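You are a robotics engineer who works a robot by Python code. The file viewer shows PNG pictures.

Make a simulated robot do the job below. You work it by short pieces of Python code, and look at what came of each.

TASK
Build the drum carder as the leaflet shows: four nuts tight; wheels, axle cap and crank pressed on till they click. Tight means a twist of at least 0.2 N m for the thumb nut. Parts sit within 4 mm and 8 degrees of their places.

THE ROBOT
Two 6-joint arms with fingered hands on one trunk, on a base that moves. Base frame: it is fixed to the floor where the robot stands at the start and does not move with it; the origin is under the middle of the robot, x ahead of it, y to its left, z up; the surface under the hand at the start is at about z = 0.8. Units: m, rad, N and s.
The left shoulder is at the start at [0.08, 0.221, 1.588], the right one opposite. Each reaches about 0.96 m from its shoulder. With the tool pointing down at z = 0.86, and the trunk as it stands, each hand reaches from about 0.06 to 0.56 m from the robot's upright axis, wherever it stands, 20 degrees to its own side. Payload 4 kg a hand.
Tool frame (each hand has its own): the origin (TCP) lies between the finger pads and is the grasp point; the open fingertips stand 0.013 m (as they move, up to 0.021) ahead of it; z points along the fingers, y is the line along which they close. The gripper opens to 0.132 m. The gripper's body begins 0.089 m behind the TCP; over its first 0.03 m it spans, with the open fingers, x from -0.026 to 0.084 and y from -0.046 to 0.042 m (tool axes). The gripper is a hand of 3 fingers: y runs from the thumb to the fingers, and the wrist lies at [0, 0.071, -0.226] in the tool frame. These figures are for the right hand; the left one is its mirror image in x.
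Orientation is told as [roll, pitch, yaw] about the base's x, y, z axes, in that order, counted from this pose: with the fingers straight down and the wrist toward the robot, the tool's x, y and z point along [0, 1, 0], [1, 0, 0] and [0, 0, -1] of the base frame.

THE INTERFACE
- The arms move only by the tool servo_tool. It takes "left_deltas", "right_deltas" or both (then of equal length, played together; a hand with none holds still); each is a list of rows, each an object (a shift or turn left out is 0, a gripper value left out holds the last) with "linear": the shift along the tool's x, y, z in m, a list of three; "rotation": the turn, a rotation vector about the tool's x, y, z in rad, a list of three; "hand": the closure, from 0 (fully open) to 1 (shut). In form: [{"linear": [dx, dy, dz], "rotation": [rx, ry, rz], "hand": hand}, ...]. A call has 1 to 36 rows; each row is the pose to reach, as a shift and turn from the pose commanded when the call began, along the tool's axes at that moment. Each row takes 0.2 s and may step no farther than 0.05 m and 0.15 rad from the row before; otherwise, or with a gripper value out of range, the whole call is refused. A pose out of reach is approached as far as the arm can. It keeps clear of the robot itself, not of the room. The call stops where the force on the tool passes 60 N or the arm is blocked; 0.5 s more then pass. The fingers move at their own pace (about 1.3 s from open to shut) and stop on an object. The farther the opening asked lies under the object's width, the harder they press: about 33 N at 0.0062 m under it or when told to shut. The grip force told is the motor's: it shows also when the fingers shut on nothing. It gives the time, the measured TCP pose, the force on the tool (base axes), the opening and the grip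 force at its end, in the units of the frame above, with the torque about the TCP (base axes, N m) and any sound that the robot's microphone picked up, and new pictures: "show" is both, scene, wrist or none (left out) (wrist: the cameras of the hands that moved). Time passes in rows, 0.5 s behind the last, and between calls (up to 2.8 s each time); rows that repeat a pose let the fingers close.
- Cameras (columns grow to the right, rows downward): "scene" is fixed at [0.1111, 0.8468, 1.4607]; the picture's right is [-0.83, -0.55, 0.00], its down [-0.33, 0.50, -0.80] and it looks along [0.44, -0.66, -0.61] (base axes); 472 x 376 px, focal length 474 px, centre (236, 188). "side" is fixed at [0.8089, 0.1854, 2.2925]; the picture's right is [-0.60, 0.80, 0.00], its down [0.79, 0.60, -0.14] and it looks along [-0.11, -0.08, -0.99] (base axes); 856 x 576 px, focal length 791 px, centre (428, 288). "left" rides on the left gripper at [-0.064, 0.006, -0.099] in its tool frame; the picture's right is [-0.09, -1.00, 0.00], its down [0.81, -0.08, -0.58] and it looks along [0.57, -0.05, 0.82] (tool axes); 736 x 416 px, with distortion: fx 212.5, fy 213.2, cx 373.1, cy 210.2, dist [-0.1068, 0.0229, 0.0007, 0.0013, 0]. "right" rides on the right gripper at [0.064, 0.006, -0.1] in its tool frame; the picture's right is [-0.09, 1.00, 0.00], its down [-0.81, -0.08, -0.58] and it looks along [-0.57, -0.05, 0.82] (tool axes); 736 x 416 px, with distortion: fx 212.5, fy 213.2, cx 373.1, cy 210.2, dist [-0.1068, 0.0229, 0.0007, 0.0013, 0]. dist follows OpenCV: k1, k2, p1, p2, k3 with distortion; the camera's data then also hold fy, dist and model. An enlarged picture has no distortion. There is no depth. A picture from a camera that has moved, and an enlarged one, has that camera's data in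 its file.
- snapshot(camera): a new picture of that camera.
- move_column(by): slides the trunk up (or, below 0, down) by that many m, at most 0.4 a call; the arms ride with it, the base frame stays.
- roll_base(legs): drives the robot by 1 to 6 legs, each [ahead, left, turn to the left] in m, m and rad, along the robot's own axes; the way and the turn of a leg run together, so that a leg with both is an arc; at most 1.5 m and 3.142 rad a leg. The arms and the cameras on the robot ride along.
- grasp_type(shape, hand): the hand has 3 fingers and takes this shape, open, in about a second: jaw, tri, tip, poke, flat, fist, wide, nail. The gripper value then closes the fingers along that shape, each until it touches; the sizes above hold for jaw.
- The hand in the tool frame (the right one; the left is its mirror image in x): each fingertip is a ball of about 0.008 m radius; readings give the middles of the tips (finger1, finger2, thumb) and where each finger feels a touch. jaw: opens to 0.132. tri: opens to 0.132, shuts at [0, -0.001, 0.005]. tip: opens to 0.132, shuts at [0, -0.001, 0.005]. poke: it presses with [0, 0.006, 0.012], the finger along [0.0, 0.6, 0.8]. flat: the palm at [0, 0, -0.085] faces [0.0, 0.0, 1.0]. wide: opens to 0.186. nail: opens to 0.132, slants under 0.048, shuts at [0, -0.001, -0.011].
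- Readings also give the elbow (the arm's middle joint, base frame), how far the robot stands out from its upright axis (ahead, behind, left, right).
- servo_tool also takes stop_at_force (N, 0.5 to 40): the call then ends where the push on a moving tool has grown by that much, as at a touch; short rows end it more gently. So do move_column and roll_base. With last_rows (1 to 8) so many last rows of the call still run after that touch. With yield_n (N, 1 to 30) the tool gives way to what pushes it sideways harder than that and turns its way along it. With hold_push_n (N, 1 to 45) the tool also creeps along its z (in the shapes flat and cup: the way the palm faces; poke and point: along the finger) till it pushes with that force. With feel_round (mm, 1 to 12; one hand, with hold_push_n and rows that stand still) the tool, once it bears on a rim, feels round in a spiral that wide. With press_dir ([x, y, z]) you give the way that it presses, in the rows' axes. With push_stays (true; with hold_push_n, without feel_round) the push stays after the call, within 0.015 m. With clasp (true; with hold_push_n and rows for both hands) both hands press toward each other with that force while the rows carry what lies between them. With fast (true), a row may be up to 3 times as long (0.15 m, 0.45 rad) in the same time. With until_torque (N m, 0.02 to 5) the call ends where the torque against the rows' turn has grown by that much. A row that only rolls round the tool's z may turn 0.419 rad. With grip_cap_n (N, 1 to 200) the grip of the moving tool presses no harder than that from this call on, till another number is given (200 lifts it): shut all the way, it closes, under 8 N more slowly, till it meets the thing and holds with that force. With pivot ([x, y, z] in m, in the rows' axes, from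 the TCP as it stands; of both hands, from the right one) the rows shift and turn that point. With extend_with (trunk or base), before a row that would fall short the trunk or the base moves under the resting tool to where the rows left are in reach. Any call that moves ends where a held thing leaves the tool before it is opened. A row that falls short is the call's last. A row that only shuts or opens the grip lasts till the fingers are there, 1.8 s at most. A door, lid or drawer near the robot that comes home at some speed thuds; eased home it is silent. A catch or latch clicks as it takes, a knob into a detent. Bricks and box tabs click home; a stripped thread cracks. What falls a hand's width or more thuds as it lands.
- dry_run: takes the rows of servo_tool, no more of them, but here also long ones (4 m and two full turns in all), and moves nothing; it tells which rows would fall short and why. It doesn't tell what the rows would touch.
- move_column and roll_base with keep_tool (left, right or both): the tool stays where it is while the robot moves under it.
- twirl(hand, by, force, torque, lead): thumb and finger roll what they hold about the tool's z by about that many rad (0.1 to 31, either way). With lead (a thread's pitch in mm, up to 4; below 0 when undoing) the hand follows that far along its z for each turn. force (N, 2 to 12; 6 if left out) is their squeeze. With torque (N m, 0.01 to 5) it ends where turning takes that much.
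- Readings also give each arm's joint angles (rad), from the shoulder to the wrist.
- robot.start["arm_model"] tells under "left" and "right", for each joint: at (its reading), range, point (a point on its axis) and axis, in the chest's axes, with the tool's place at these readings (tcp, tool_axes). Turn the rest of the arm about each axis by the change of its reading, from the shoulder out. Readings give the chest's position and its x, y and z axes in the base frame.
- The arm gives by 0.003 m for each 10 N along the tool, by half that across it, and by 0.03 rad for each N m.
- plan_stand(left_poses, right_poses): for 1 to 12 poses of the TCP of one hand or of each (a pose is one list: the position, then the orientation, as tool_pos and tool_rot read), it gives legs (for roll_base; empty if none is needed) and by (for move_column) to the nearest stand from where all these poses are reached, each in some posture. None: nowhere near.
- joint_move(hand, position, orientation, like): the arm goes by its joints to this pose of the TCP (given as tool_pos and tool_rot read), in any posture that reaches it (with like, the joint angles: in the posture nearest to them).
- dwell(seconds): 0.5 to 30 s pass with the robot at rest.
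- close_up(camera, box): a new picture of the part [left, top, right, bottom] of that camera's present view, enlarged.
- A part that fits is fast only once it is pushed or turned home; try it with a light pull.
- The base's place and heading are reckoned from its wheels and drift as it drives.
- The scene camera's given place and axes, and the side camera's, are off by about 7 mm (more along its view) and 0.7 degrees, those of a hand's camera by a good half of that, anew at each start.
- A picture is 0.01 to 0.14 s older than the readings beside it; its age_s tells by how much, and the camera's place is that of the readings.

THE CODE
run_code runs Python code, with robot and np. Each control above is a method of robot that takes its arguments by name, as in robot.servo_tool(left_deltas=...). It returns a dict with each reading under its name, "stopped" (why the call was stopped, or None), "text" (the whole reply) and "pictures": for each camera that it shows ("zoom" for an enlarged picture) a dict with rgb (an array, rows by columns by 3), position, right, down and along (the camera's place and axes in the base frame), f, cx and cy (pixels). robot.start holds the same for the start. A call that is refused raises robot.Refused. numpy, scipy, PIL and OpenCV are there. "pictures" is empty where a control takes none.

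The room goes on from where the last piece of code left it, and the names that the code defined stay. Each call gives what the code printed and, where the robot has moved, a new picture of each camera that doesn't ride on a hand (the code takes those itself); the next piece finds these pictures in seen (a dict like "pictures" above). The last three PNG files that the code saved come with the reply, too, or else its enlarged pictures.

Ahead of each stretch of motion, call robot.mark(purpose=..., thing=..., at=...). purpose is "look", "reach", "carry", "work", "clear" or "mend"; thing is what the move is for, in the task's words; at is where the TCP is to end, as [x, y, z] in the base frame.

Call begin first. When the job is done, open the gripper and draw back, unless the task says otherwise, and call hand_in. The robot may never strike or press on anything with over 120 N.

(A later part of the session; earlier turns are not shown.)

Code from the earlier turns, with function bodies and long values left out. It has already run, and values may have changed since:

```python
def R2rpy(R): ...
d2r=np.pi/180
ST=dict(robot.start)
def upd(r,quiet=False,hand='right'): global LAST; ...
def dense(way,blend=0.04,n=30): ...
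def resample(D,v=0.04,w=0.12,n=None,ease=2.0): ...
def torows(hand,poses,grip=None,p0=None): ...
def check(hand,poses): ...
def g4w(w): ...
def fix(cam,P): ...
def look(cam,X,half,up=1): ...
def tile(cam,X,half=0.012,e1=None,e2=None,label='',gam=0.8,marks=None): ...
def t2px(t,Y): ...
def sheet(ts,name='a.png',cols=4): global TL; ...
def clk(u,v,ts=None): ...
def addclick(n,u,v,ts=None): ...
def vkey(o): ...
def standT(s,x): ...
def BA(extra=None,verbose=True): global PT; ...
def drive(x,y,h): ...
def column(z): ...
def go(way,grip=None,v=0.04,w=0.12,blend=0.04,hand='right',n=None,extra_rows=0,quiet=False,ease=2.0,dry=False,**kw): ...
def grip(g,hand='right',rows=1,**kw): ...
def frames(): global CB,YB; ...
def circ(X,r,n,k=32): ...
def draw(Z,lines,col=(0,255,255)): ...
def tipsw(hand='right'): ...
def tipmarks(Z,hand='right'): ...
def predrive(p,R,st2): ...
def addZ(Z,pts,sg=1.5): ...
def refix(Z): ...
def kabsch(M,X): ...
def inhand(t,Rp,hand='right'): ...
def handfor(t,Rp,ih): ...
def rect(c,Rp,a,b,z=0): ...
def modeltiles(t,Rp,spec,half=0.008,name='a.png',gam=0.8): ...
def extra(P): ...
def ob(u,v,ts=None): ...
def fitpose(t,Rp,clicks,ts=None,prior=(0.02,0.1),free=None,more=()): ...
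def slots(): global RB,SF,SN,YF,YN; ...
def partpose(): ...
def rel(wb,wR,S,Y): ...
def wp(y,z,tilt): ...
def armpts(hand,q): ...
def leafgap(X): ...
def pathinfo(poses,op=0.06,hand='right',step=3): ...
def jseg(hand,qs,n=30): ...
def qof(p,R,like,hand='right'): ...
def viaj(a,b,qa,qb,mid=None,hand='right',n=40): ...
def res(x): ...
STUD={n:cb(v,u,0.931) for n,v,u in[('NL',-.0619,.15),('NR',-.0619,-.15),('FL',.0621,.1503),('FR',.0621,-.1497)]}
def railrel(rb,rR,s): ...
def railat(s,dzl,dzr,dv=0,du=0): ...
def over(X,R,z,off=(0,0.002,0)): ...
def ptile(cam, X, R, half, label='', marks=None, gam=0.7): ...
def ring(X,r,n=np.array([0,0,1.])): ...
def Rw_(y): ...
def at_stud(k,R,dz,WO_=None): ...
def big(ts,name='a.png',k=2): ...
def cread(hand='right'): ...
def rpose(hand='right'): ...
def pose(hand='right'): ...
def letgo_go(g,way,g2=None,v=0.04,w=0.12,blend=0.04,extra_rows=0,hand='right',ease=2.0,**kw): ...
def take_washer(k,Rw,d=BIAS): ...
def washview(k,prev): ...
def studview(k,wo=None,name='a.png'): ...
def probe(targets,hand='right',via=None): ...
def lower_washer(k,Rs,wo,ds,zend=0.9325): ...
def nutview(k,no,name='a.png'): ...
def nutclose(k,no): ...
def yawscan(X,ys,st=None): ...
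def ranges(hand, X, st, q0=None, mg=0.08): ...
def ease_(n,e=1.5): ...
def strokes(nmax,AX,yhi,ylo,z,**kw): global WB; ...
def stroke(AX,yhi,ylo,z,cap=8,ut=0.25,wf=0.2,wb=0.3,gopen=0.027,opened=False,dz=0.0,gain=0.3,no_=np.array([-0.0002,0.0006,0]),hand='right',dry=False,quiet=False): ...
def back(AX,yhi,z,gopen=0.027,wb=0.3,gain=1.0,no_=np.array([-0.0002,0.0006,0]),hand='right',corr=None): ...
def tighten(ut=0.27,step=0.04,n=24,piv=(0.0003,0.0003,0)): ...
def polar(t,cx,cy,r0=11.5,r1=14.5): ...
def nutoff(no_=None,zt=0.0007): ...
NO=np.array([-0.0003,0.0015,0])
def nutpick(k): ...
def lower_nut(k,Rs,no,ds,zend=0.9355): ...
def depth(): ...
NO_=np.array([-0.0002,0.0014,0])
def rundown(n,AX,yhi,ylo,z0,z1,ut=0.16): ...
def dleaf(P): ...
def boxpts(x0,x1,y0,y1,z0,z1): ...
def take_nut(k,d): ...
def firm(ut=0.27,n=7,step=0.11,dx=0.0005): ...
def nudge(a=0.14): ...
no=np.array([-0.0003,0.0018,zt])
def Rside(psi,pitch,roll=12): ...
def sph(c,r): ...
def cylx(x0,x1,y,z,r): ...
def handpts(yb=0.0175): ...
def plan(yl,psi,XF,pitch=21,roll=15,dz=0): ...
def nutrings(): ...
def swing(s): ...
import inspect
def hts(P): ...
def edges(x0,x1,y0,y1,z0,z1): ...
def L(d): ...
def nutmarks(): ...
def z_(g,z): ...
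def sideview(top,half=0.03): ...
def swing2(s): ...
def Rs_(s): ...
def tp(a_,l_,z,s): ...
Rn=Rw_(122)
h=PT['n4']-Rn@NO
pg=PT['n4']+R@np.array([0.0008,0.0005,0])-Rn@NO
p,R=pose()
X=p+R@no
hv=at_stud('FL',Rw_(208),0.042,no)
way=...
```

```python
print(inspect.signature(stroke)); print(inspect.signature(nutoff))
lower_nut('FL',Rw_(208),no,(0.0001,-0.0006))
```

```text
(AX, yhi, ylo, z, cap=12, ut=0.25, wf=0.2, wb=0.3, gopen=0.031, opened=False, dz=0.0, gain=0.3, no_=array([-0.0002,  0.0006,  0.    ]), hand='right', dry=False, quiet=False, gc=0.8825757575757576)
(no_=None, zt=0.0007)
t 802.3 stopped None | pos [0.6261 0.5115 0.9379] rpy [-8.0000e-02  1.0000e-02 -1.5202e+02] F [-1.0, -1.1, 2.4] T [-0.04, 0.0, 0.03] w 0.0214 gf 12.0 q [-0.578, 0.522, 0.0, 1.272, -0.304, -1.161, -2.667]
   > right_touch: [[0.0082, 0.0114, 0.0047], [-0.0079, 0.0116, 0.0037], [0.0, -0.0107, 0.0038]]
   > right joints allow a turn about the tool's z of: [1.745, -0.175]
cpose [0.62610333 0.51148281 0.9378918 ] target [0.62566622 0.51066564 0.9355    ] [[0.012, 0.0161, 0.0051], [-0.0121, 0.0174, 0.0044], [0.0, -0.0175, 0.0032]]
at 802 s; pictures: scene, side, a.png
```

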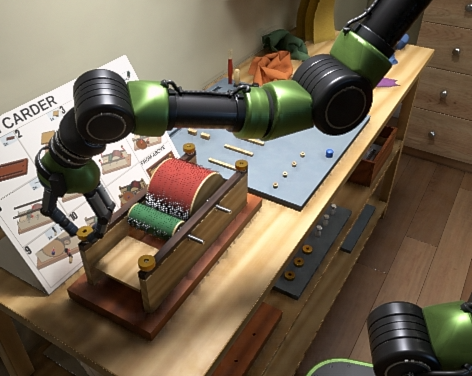

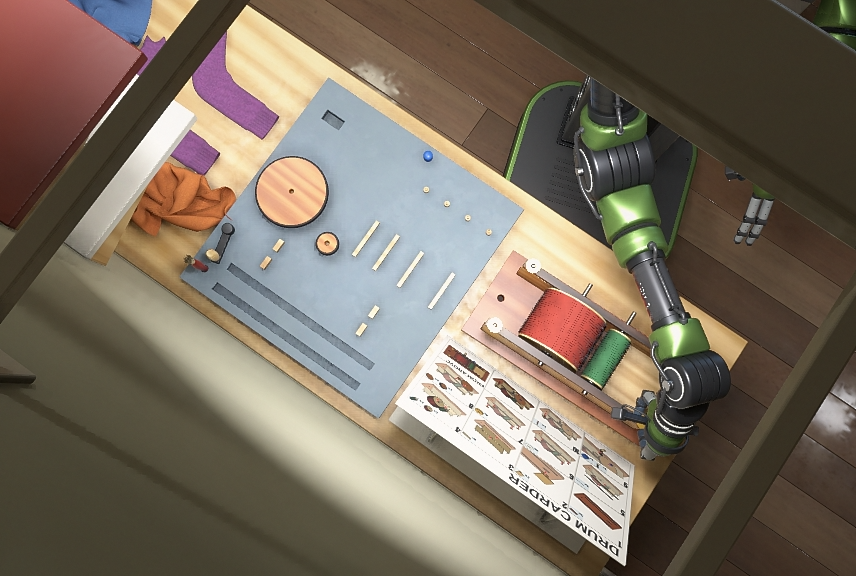

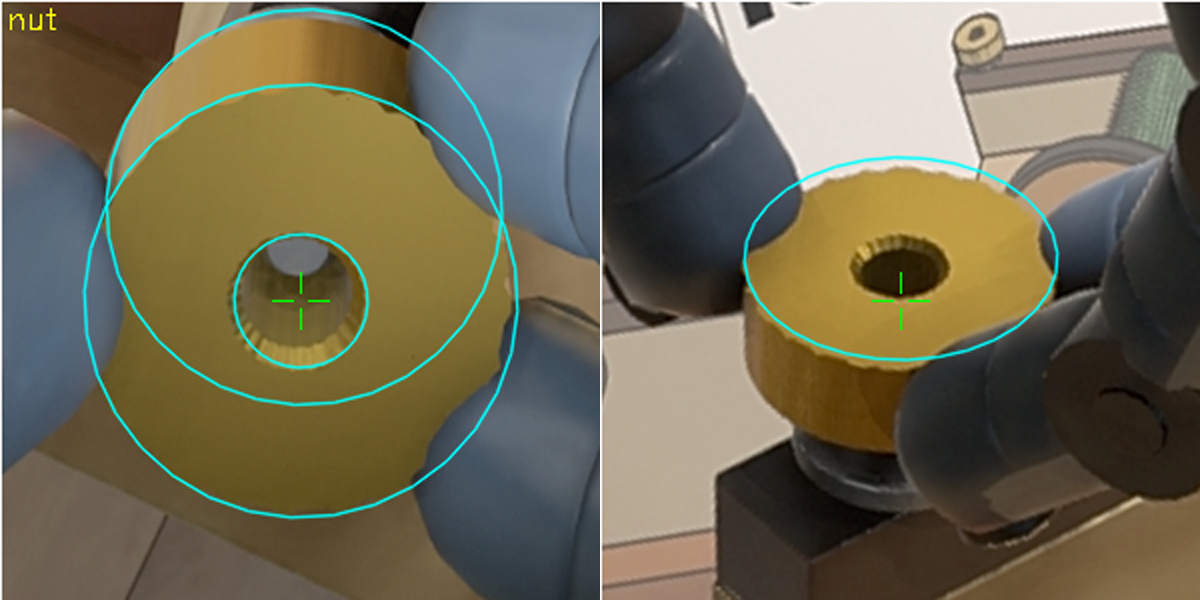

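```python
p,R=pose(); AX=(p+R@NO_)[:2]; AX=0.5*AX+0.5*(STUD['FL']+R@np.array([0.0001,-0.0006,0]))[:2]; print(AX, (p+R@NO_)[:2])
robot.mark(purpose='work',thing='thumb nut',at=[float(AX[0]),float(AX[1]),0.934])
y0=R2rpy(R)[2]/d2r+360
r=stroke(AX,y0,110,p[2],dz=0.0008,ut=0.16,no_=NO_)
nutclose('FL',no)
```

```text
[0.62435472 0.5105437 ] [0.62477316 0.51100253]
stroke 10 rows 2.6s pos [0.6247 0.5094 0.937 ] rpy [-0.2, -0.1, 110.1] F [0.0, -0.9, 2.9] T [0.03, -0.01, 0.01] w 0.0219 gf 12.4 | None []
at 805 s; pictures: scene, side, a.png
```

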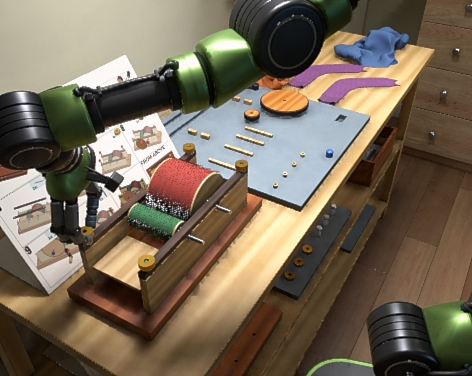

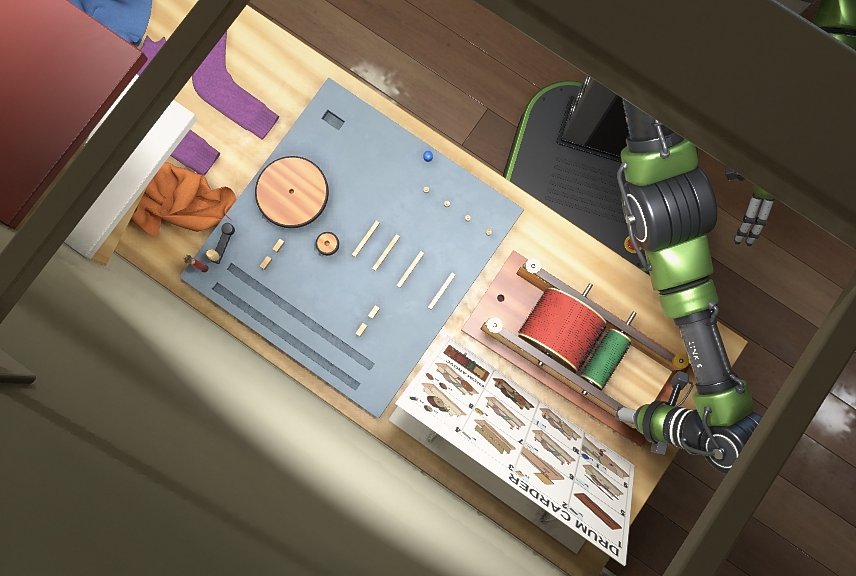

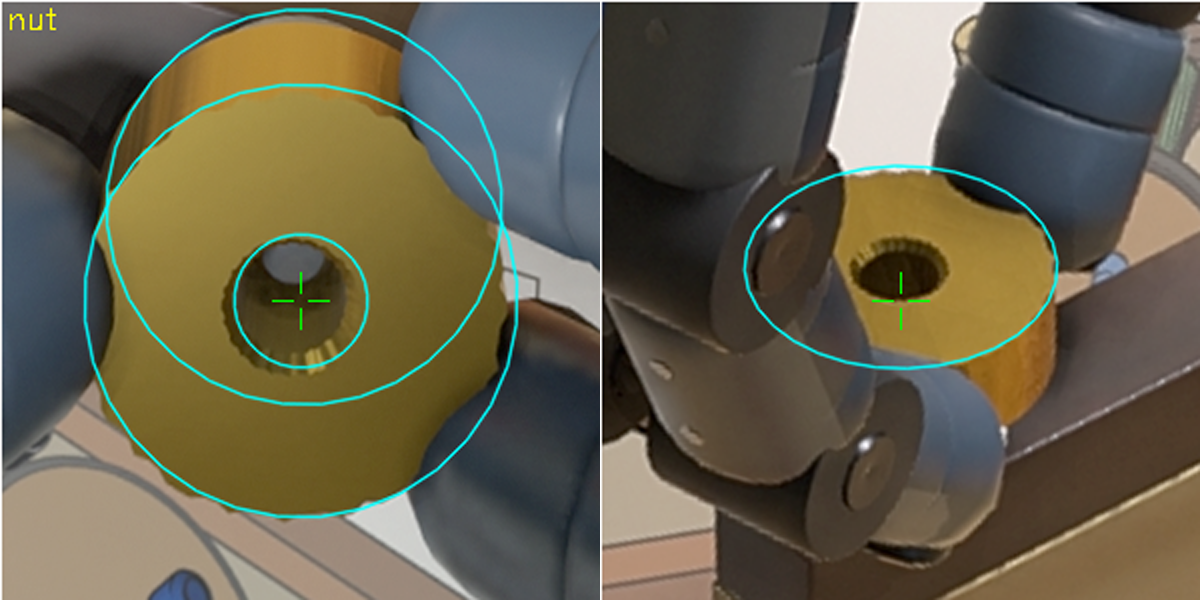

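```python
AX=np.array([0.6240,0.5104])
r=rundown(6,AX,216,109,0.9358,0.9347)
nutclose('FL',no)
```

```text
stroke 22 rows 6.7s pos [0.6234 0.5095 0.9345] rpy [0.1, -0.1, 109.1] F [0.3, -1.6, 0.0] T [-0.01, 0.04, 0.0] w 0.0209 gf 11.9 | None []
stroke 22 rows 6.8s pos [0.6232 0.5082 0.9337] rpy [-0.0, -0.1, 109.0] F [-1.2, -2.4, -0.2] T [0.02, 0.01, 0.03] w 0.0207 gf 12.1 | None []
stroke 22 rows 7.2s pos [0.6235 0.5091 0.9349] rpy [0.2, -0.2, 108.8] F [-0.4, -3.1, -0.6] T [0.0, 0.01, 0.05] w 0.0203 gf 12.6 | None []
stroke 22 rows 6.6s pos [0.6238 0.5087 0.9352] rpy [-0.1, 0.2, 109.2] F [-1.4, -1.4, 0.8] T [0.03, 0.03, 0.02] w 0.0216 gf 11.8 | None []
stroke 22 rows 6.7s pos [0.6247 0.5081 0.9347] rpy [0.0, 0.1, 108.8] F [-0.7, -2.5, 0.1] T [0.01, 0.03, 0.02] w 0.0198 gf 12.3 | None []
stroke 22 rows 6.6s pos [0.6231 0.5091 0.9337] rpy [0.2, -0.1, 108.9] F [-1.3, -2.3, 0.8] T [-0.01, -0.01, 0.06] w 0.022 gf 11.8 | None []
at 846 s; pictures: scene, side, a.png
```

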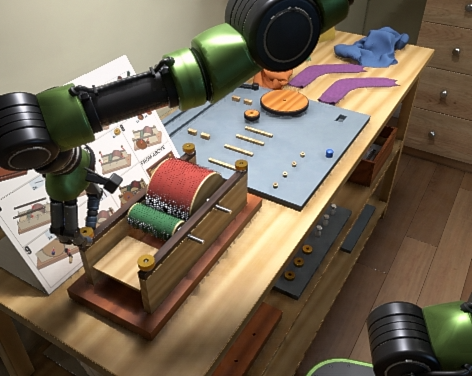

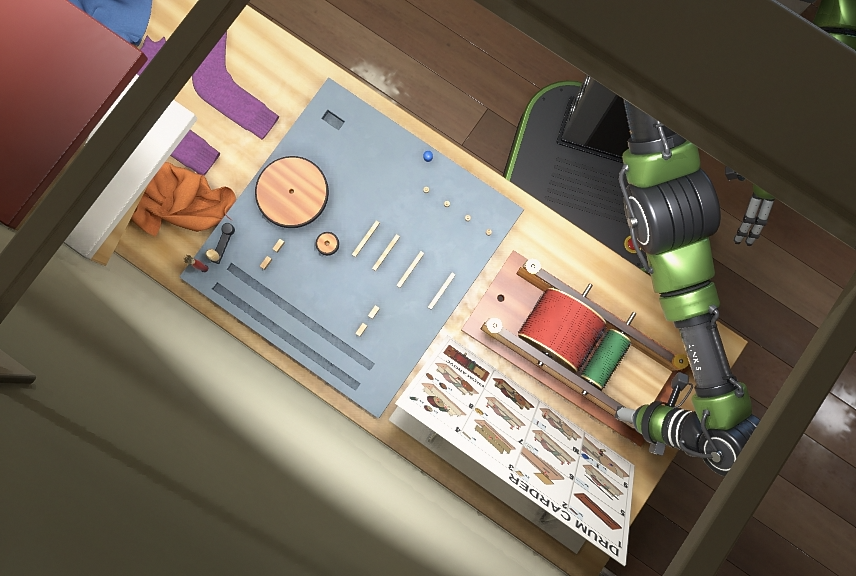

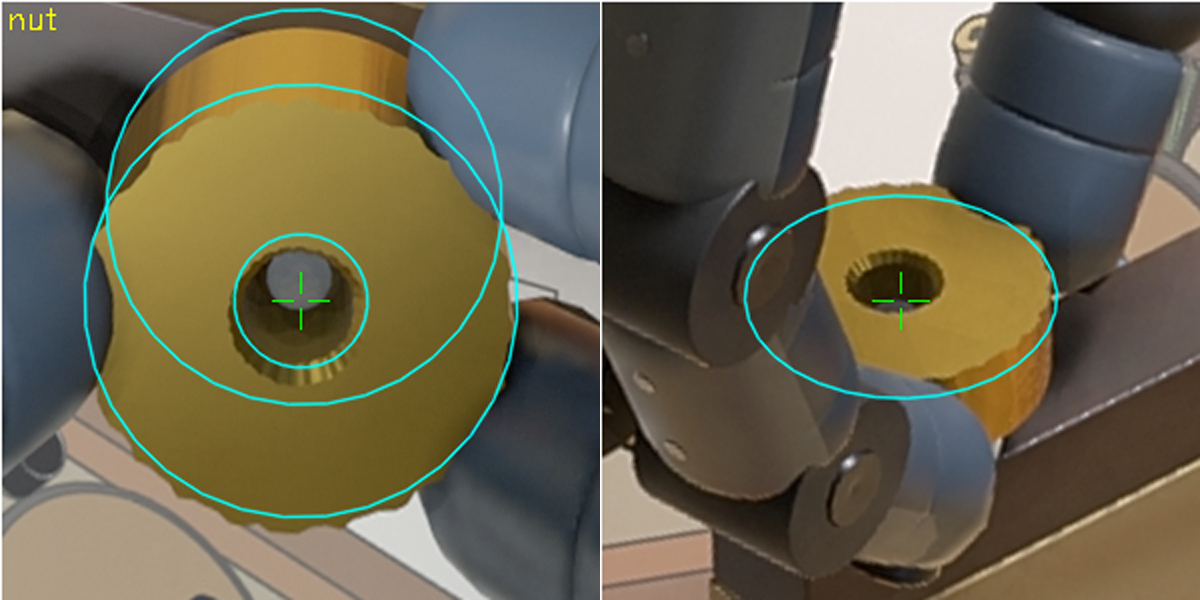

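```python
AX=np.array([0.6238,0.5099])
r=rundown(6,AX,216,109,0.9347,0.9338)
nutclose('FL',no)
```

```text
stroke 22 rows 6.7s pos [0.6234 0.5089 0.9341] rpy [0.3, 0.0, 109.3] F [-1.1, -2.0, -1.0] T [0.01, -0.01, 0.06] w 0.0202 gf 12.2 | None []
stroke 22 rows 6.7s pos [0.6247 0.5085 0.9337] rpy [0.1, 0.0, 108.7] F [-1.6, -1.3, -1.0] T [0.01, 0.03, 0.03] w 0.0215 gf 12.2 | None []
stroke 22 rows 6.7s pos [0.6247 0.5078 0.9345] rpy [-0.2, -0.1, 109.2] F [-0.6, -2.3, 0.5] T [0.0, 0.0, 0.07] w 0.0215 gf 12.1 | None []
stroke 22 rows 6.5s pos [0.6239 0.5079 0.9337] rpy [-0.2, -0.0, 108.9] F [0.1, -2.3, 0.3] T [0.0, -0.02, 0.03] w 0.0199 gf 11.4 | None []
stroke 22 rows 6.8s pos [0.6251 0.5064 0.9338] rpy [0.1, 0.1, 108.8] F [-0.6, -3.4, -1.0] T [0.01, 0.04, 0.05] w 0.0199 gf 11.7 | None []
stroke 22 rows 6.6s pos [0.6248 0.5087 0.9334] rpy [-0.3, 0.2, 109.5] F [-1.4, -2.2, 0.6] T [-0.04, 0.0, 0.02] w 0.0223 gf 12.2 | None []
at 886 s; pictures: scene, side, a.png
```

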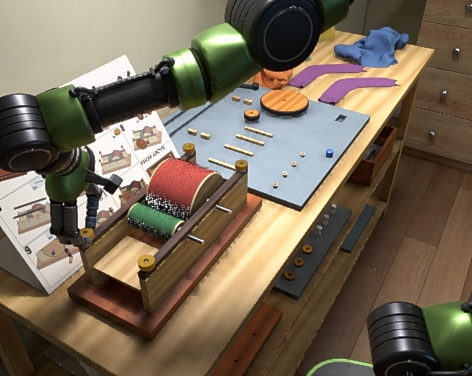

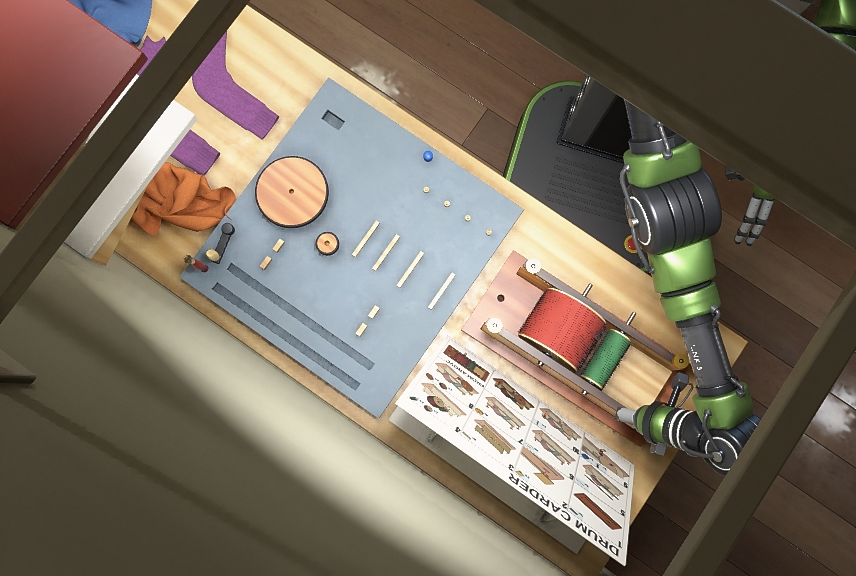

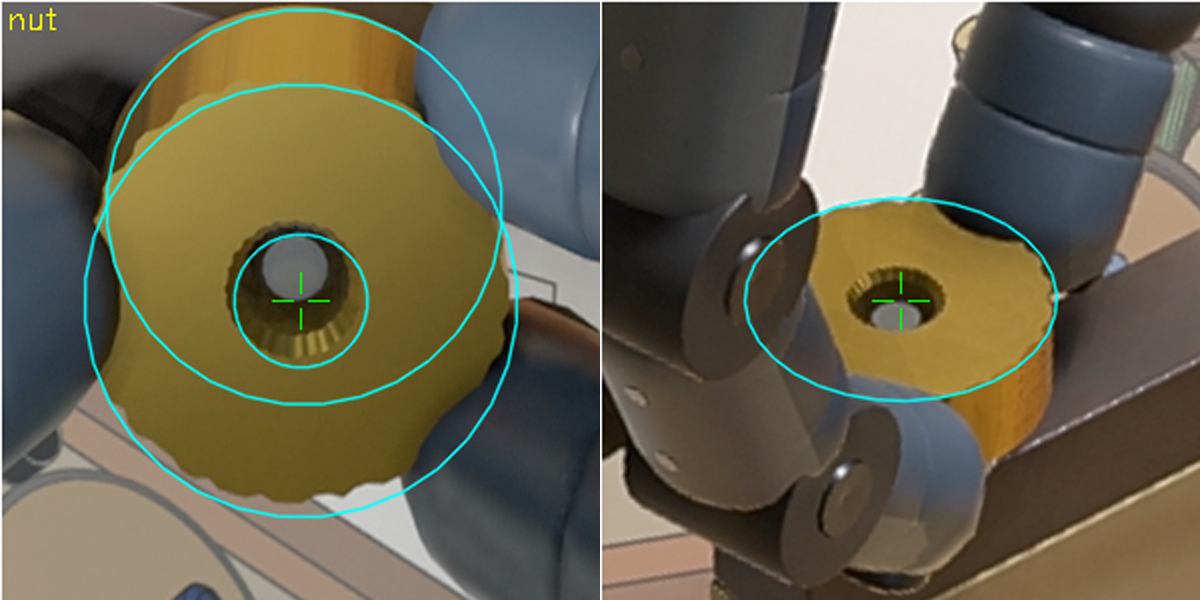

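```python
for i in range(3):
    r=stroke(AX,216,109,0.9334,cap=22,gc=g4w(0.0145),ut=0.1,wf=0.15 if i else 0.2,dz=0.0002,no_=NO_,gain=0.35)
    if r['stopped'] or ST['right_torque'][2]>0.09: break
nutclose('FL',no); print(ST['right_fingertips'])
```

```text
stroke 22 rows 6.8s pos [0.6245 0.5085 0.933 ] rpy [-0.3, 0.3, 108.7] F [0.3, -2.6, -0.1] T [0.06, 0.01, 0.05] w 0.0202 gf 22.1 | None []
stroke 25 rows 6.4s pos [0.6254 0.5093 0.9333] rpy [0.1, -0.6, 159.7] F [1.0, -1.7, 1.0] T [0.01, 0.0, 0.03] w 0.0208 gf 22.0 | stopped in row 20 (right hand): the torque grew by the amount asked; the commanded pose is now the measured one []
[[0.0121, 0.0174, 0.0037], [-0.0119, 0.0166, 0.0049], [-0.0004, -0.0163, 0.0015]]
at 899 s; pictures: scene, side, a.png
```

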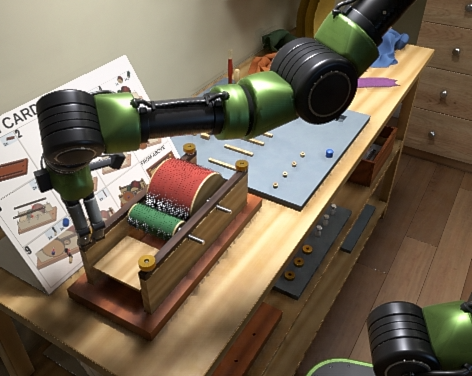

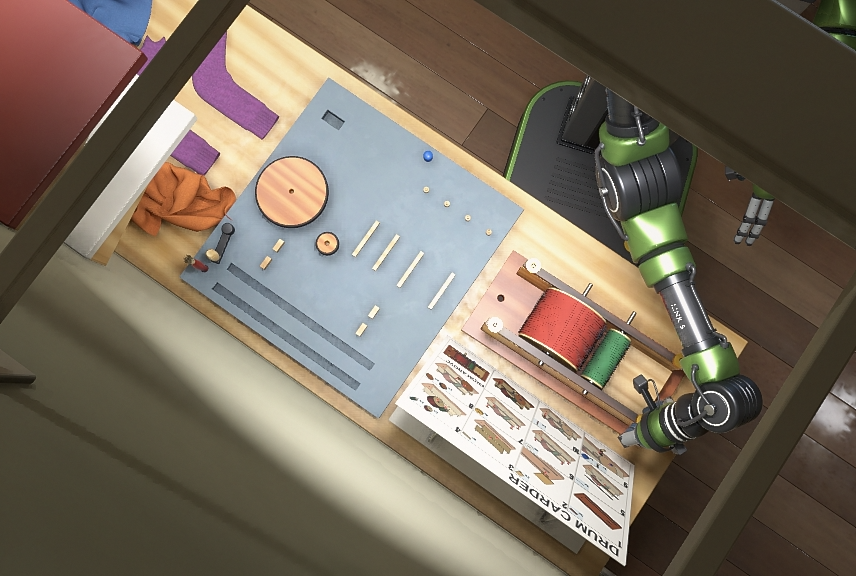

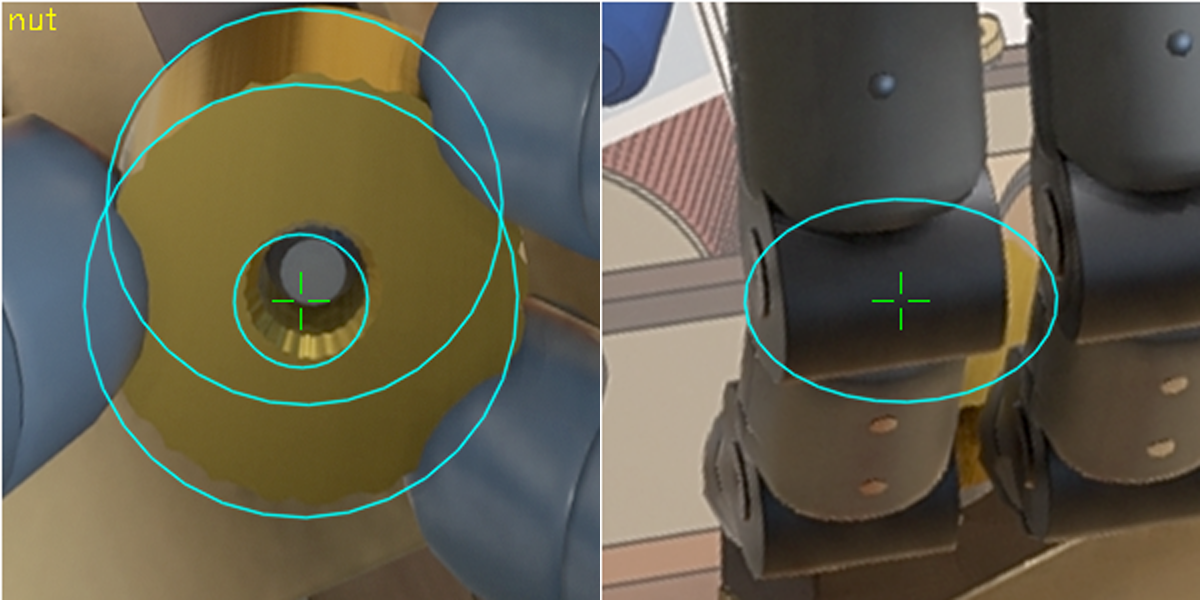

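```python
r=firm(); print(ST['right_torque'])
```

```text
shift [-0.0001  0.0006  0.0002]
t 901.4 stopped None | pos [0.6257 0.5109 0.933 ] rpy [  0.18  -0.74 159.88] F [0.4, 0.2, -0.4] T [0.04, 0.06, 0.02] w 0.0191 gf 31.9 q [-0.635, 0.67, 0.0, 1.009, -0.668, -1.511, -1.817]
   > right_touch: [[0.0079, 0.0114, 0.0057], [-0.0086, 0.0112, 0.0053], [-0.0003, -0.0106, 0.0032]]
   > right joints allow a turn about the tool's z of: [0.873, -1.047]
t 903.0 stopped stopped in row 4 (right hand): the torque grew by the amount asked; the commanded pose is now the measured one | pos [0.6255 0.5095 0.9325] rpy [  0.32  -0.59 139.03] F [1.8, -0.1, 0.1] T [0.05, 0.03, 0.12] w 0.0189 gf 31.9 q [-0.639, 0.771, 0.0, 0.826, -0.686, -1.681, -1.482]
   > right_touch: [[0.0088, 0.0124, 0.0049], [-0.008, 0.0115, 0.0045], [0.0006, -0.0113, 0.0029]]
   > right joints allow a turn about the tool's z of: [0.524, -1.396]
   > stopped in row 4 (right hand): the torque grew by the amount asked; the commanded pose is now the measured one
[[0.0115, 0.0162, 0.0049], [-0.0123, 0.0139, 0.0043], [-0.0003, -0.0162, 0.0032]]
[0.05, 0.03, 0.12]
at 903 s; pictures: scene, side, a.png
```

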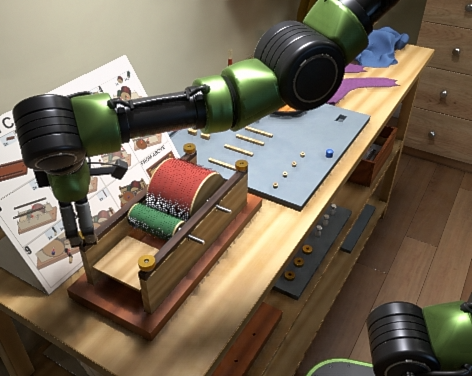

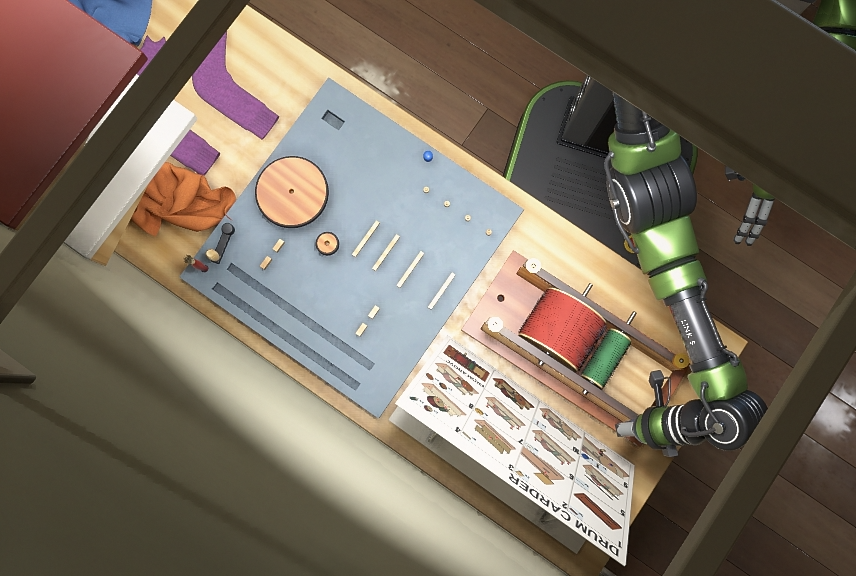

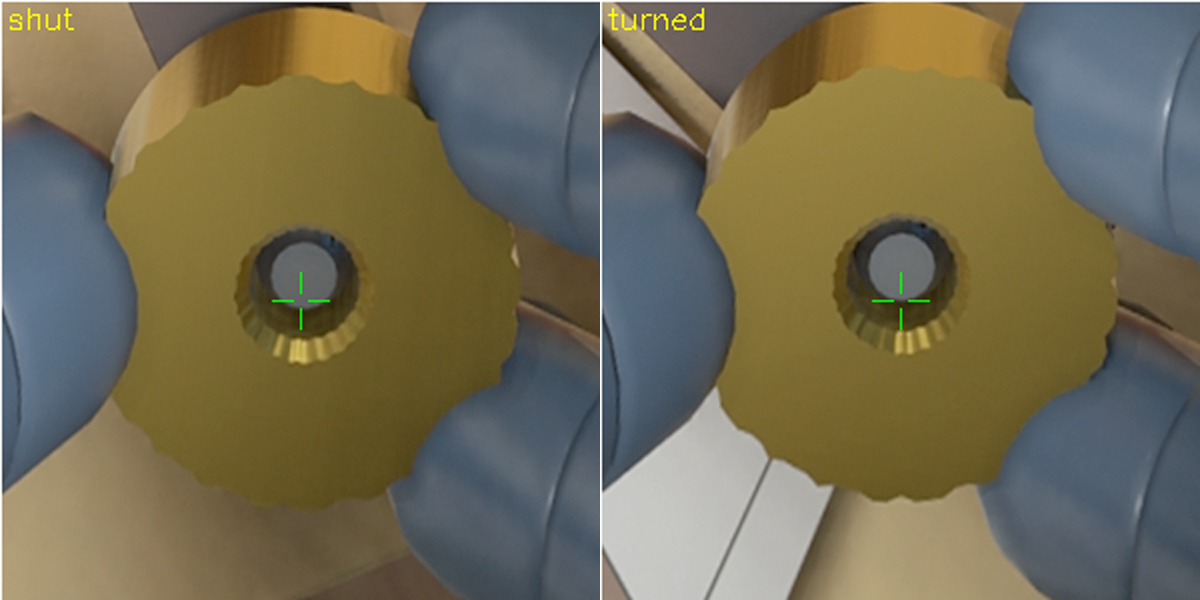

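```python
nudge(); print([l for l in LAST['text'].split('\n') if 'torque' in l or 'heard' in l])
```

```text
t 904.1 stopped None | pos [0.6235 0.5082 0.9329] rpy [  0.45  -0.25 131.31] F [0.7, -2.7, -0.3] T [0.02, 0.05, 0.2] w 0.019 gf 31.3 q [-0.637, 0.815, 0.0, 0.742, -0.674, -1.737, -1.354]
   > right_touch: [[0.008, 0.0122, 0.0049], [-0.008, 0.0121, 0.0043], [-0.0006, -0.0115, 0.0024]]
   > right joints allow a turn about the tool's z of: [0.349, -1.571]
[[0.0115, 0.0162, 0.0049], [-0.0123, 0.0148, 0.0048], [0.0, -0.0173, 0.0028]]
['left_torque: [0.01, 0.0, 0.0]', 'right_torque: [0.02, 0.05, 0.2]']
at 904 s; pictures: scene, side, a.png
```

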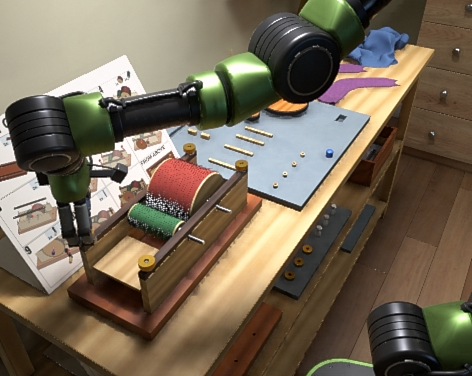

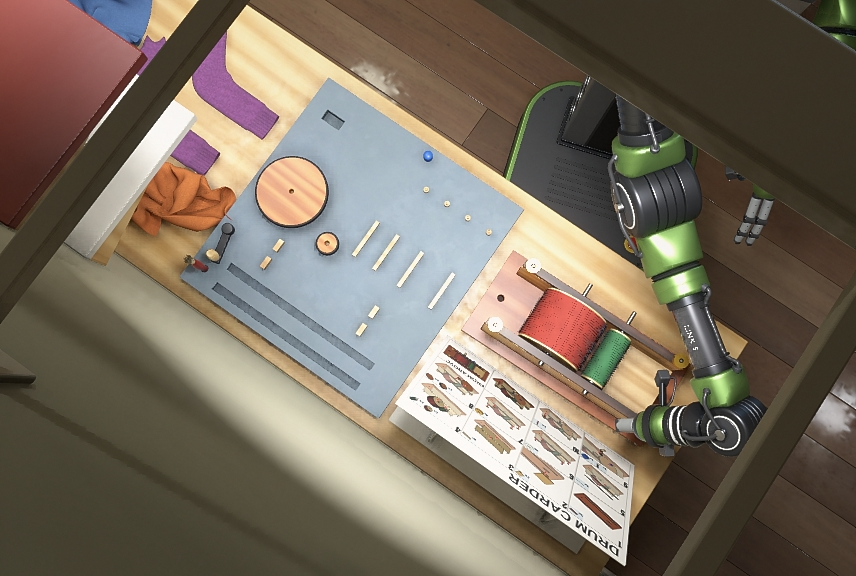

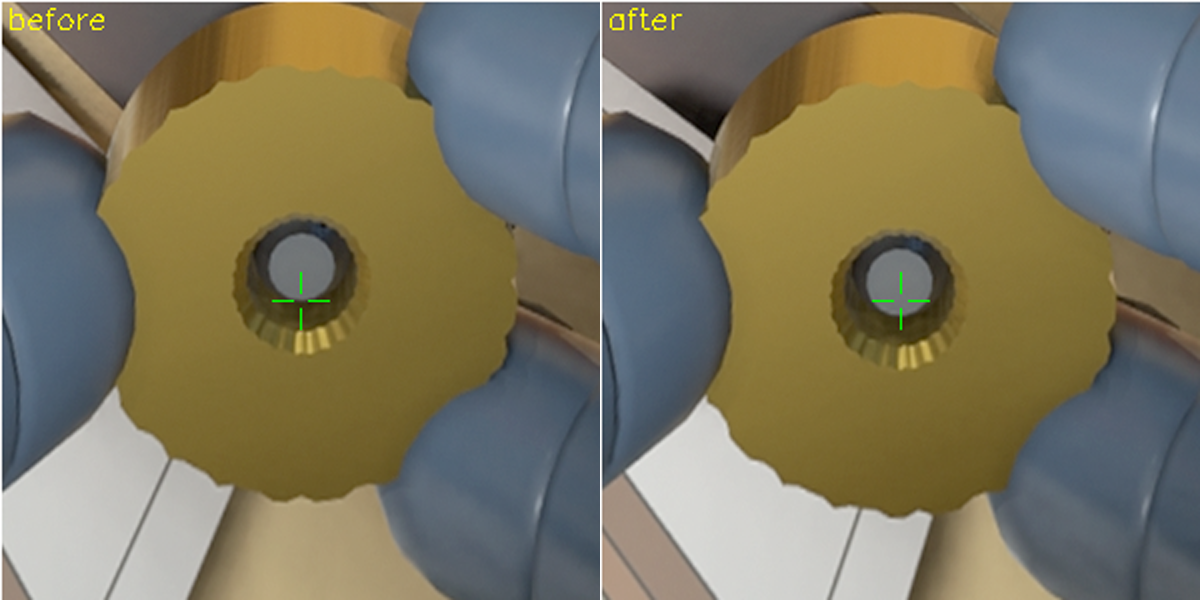

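```python
nudge(0.16); print([l for l in LAST['text'].split('\n') if 'torque' in l or 'heard' in l])
```

```text
t 905.0 stopped None | pos [0.6239 0.5088 0.9335] rpy [ 9.000e-02 -2.100e-01  1.226e+02] F [0.4, -2.4, 0.6] T [0.0, 0.03, 0.31] w 0.0189 gf 33.3 q [-0.632, 0.864, 0.0, 0.649, -0.642, -1.787, -1.206]
   > right_touch: [[0.0091, 0.0104, 0.0039], [-0.0075, 0.0114, 0.0037], [0.0008, -0.0106, 0.0025]]
   > right joints allow a turn about the tool's z of: [0.175, -1.745]
[[0.0122, 0.0153, 0.0045], [-0.0123, 0.0148, 0.0048], [0.0, -0.0173, 0.0028]]
['left_torque: [-0.02, 0.01, 0.0]', 'right_torque: [0.0, 0.03, 0.31]']
at 905 s; pictures: scene, side, a.png
```

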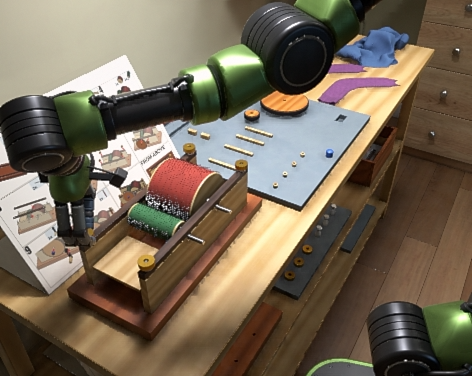

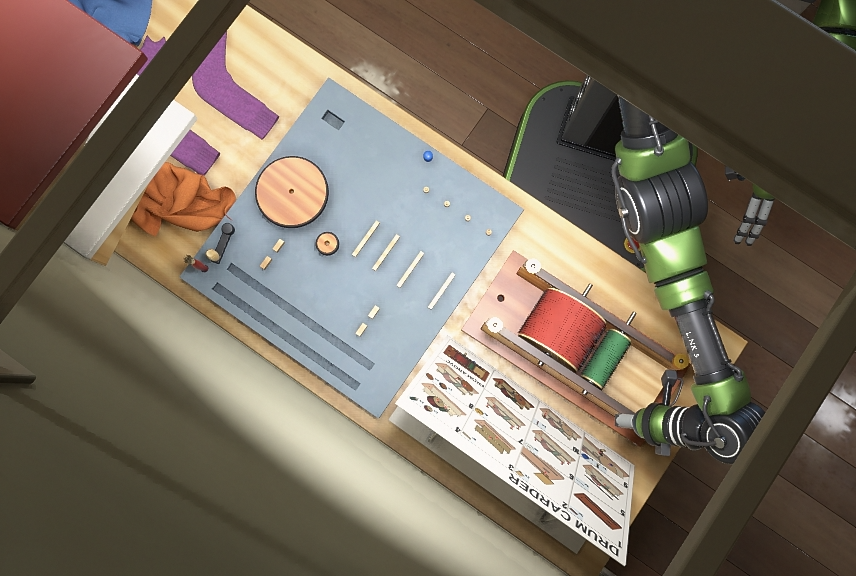

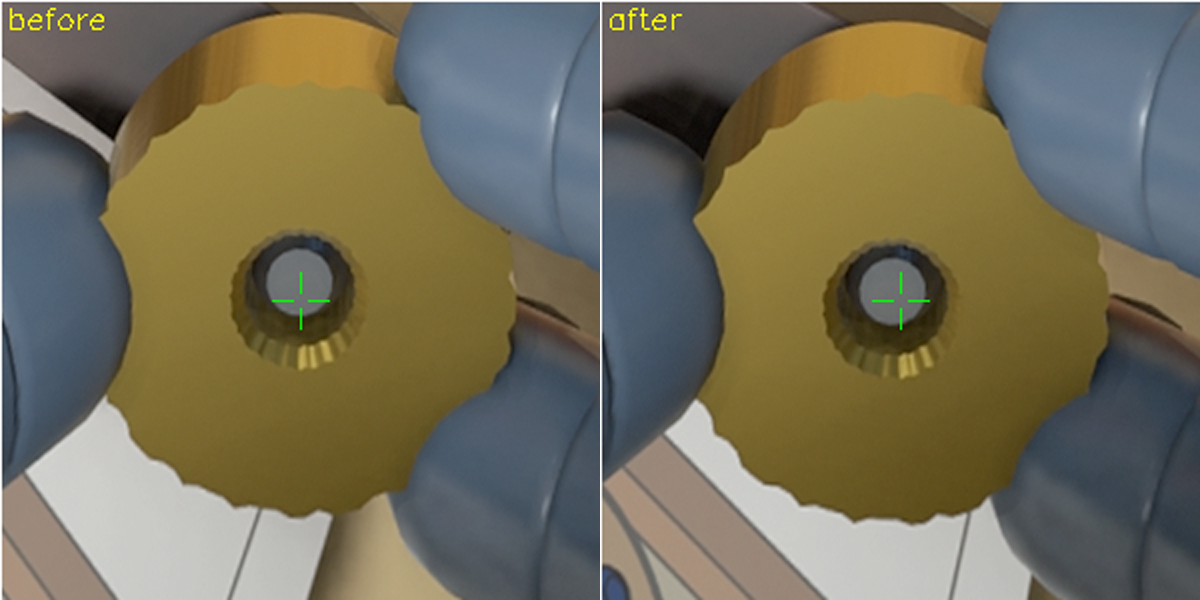

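```python
p,R=pose(); Rn=Rw_(195); tgt=STUD['NL']-Rn@no; tgt[2]=0.950
robot.mark(purpose='reach',thing='thumb nut',at=[float(tgt[0]),float(tgt[1]),0.933])
path=resample(dense([(p,R),(p+[0,0,0.026],Rw_(128)),(tgt+[0.02,0,0.012],Rw_(190)),(tgt,Rn)],0.012),0.025,0.14,None,2.0)
poses=[(p,R),(p,R)]+path; check('right',poses); rows=torows('right',poses,g4w(0.035)); d=robot.dry_run(right_deltas=rows)['text'].split('\n')[0]; print(len(rows),d)
if d.startswith('every'):
    upd(robot.servo_tool(right_deltas=rows[1:])); p,R=pose(); Xn=np.array([*STUD['NL'][:2],0.933])
    big([ptile('right',Xn,R,0.02,'NL',marks=[ring(Xn,0.013),ring(Xn,0.004)])]); print(R.T@(Xn-p))
```

```text
IK: lim margin 0.19, maxstep 0.14, end q [-0.79  0.35  0.    1.57 -0.53 -1.45 -2.32] min|q6| 1.45
14 every row is in reach
t 909.3 stopped None | pos [0.5008 0.5032 0.9512] rpy [-6.0000e-02 -1.9000e-01 -1.6576e+02] F [-0.4, -0.2, -0.2] T [0.03, 0.0, 0.0] w 0.0352 gf 0.0 q [-0.796, 0.365, 0.0, 1.557, -0.529, -1.463, -2.306]
   > right joints allow a turn about the tool's z of: [1.047, -0.524]
[0.00163011 0.00211178 0.01815618]
at 909 s; pictures: scene, side, a.png
```

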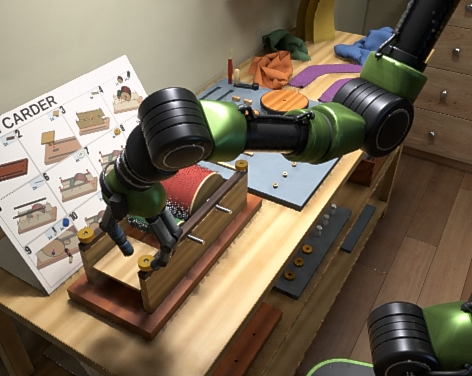

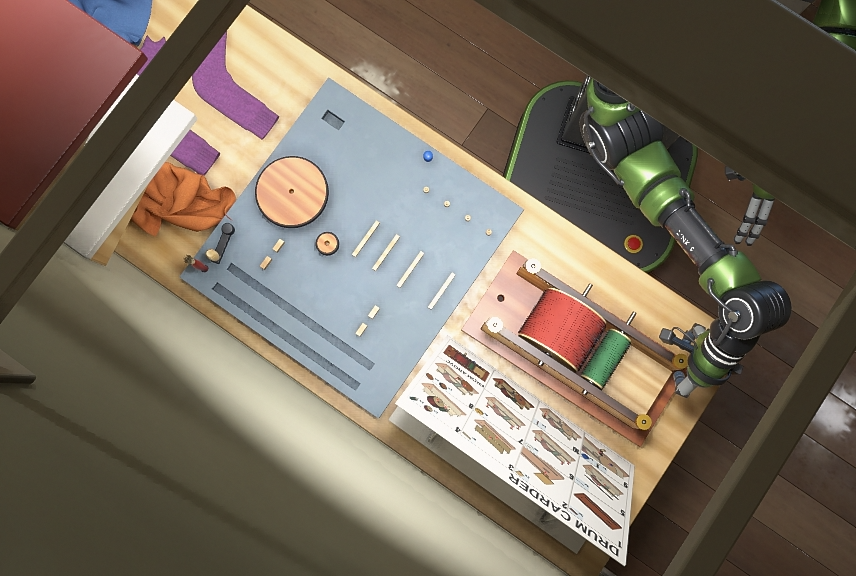

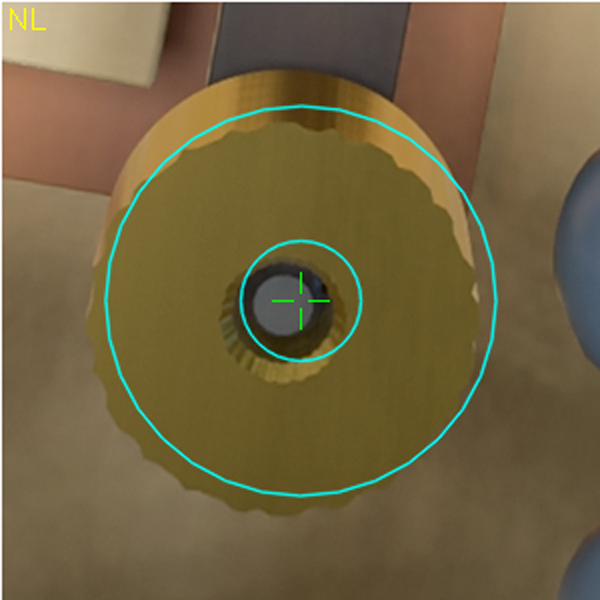

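```python
p,R=pose(); g=p+R@np.array([0.0005,-0.0007,0]); g[2]=0.9332
robot.mark(purpose='work',thing='thumb nut',at=[float(a) for a in g])
go([(g,Rn)],v=0.006,ease=1,stop_at_force=3)
r=firm(); print(ST['right_torque'])
```

```text
t 910.9 stopped None | pos [0.503  0.5018 0.9293] rpy [ 8.0000e-02  1.0000e-01 -1.6489e+02] F [0.2, -0.3, -0.1] T [0.03, -0.01, -0.01] w 0.0352 gf 0.1 q [-0.794, 0.349, 0.0, 1.522, -0.529, -1.405, -2.293]
   > right joints allow a turn about the tool's z of: [1.047, -0.524]
shift [ 0.0011  0.0002 -0.0038]
t 913.7 stopped None | pos [0.5033 0.5019 0.9323] rpy [ 1.0000e-01 -1.7000e-01 -1.6496e+02] F [0.9, 0.0, 0.4] T [-0.05, 0.05, 0.0] w 0.0194 gf 32.7 q [-0.792, 0.351, 0.0, 1.529, -0.525, -1.415, -2.3]
   > right_touch: [[0.0083, 0.0135, 0.005], [-0.0086, 0.0135, 0.0043], [0.0, -0.01, 0.0035]]
   > right joints allow a turn about the tool's z of: [1.047, -0.524]
t 915.1 stopped stopped in row 4 (right hand): the torque grew by the amount asked; the commanded pose is now the measured one | pos [0.5026 0.4987 0.9347] rpy [ 0.0000e+00 -1.6000e-01  1.7617e+02] F [0.2, -3.1, 0.7] T [0.03, 0.03, 0.21] w 0.0193 gf 32.5 q [-0.812, 0.401, 0.0, 1.454, -0.649, -1.581, -2.007]
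   > right_touch: [[0.0081, 0.0119, 0.0032], [-0.0088, 0.0144, 0.0044], [0.0002, -0.0099, 0.0034]]
   > right joints allow a turn about the tool's z of: [0.698, -0.873]
   > stopped in row 4 (right hand): the torque grew by the amount asked; the commanded pose is now the measured one
[[0.0116, 0.0155, 0.0041], [-0.0119, 0.0176, 0.0049], [0.0003, -0.0147, 0.0036]]
[0.03, 0.03, 0.21]
at 915 s; pictures: scene, side, a.png
```

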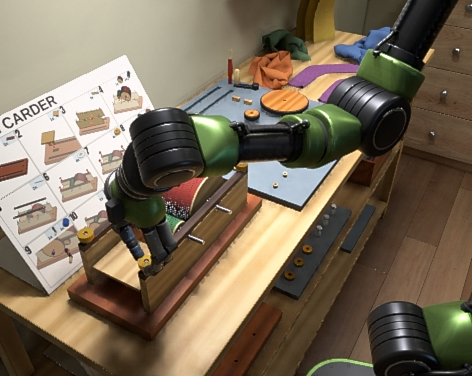

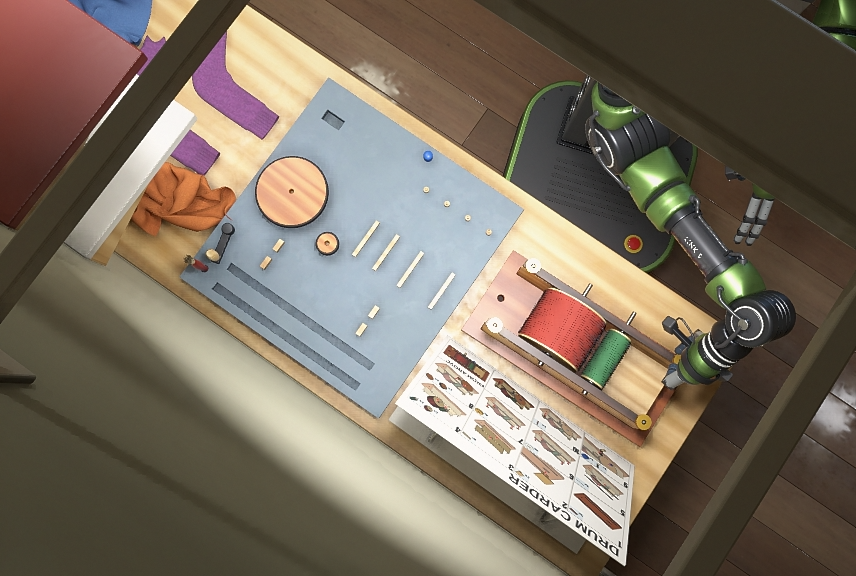

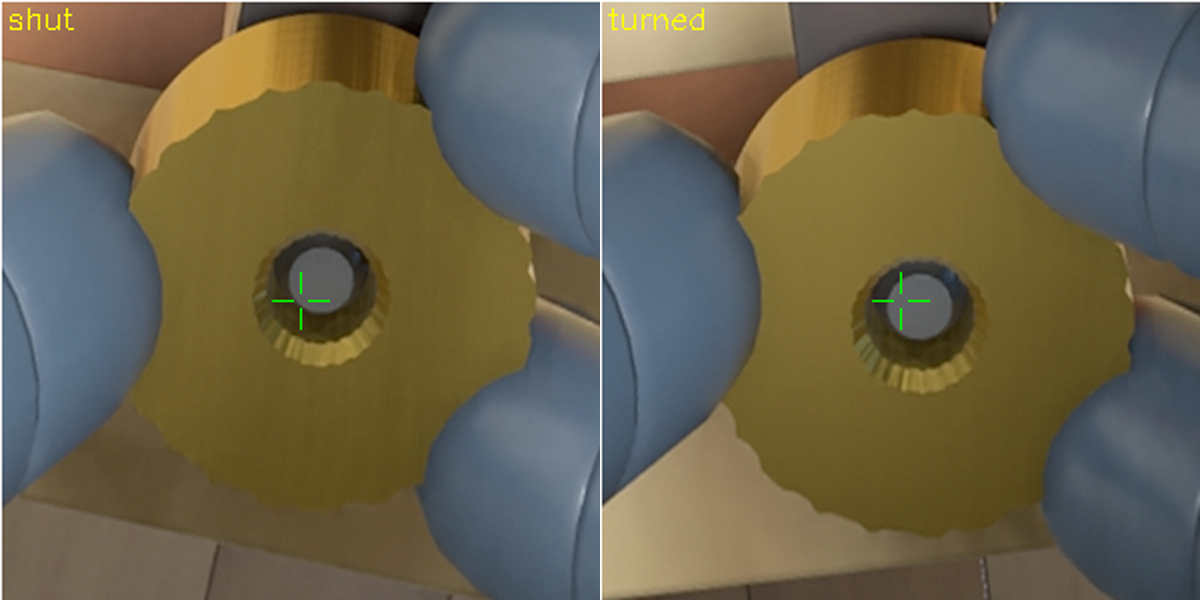

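```python
nudge(0.11); print([l for l in LAST['text'].split('\n') if 'torque' in l or 'heard' in l])
```

```text
t 916.1 stopped None | pos [0.5011 0.4986 0.9337] rpy [ 1.4000e-01 -2.6000e-01  1.7011e+02] F [0.6, -4.6, 0.3] T [0.07, 0.01, 0.15] w 0.0195 gf 33.1 q [-0.815, 0.419, 0.0, 1.424, -0.675, -1.639, -1.92]
   > right_touch: [[0.0076, 0.0105, 0.0039], [-0.0091, 0.0142, 0.005], [-0.0012, -0.01, 0.0029]]
   > right joints allow a turn about the tool's z of: [0.698, -1.047]
[[0.0122, 0.0139, 0.0041], [-0.0119, 0.0176, 0.0049], [0.0003, -0.0147, 0.0036]]
['left_torque: [-0.02, -0.04, 0.05]', 'right_torque: [0.07, 0.01, 0.15]']
at 916 s; pictures: scene, side, a.png
```

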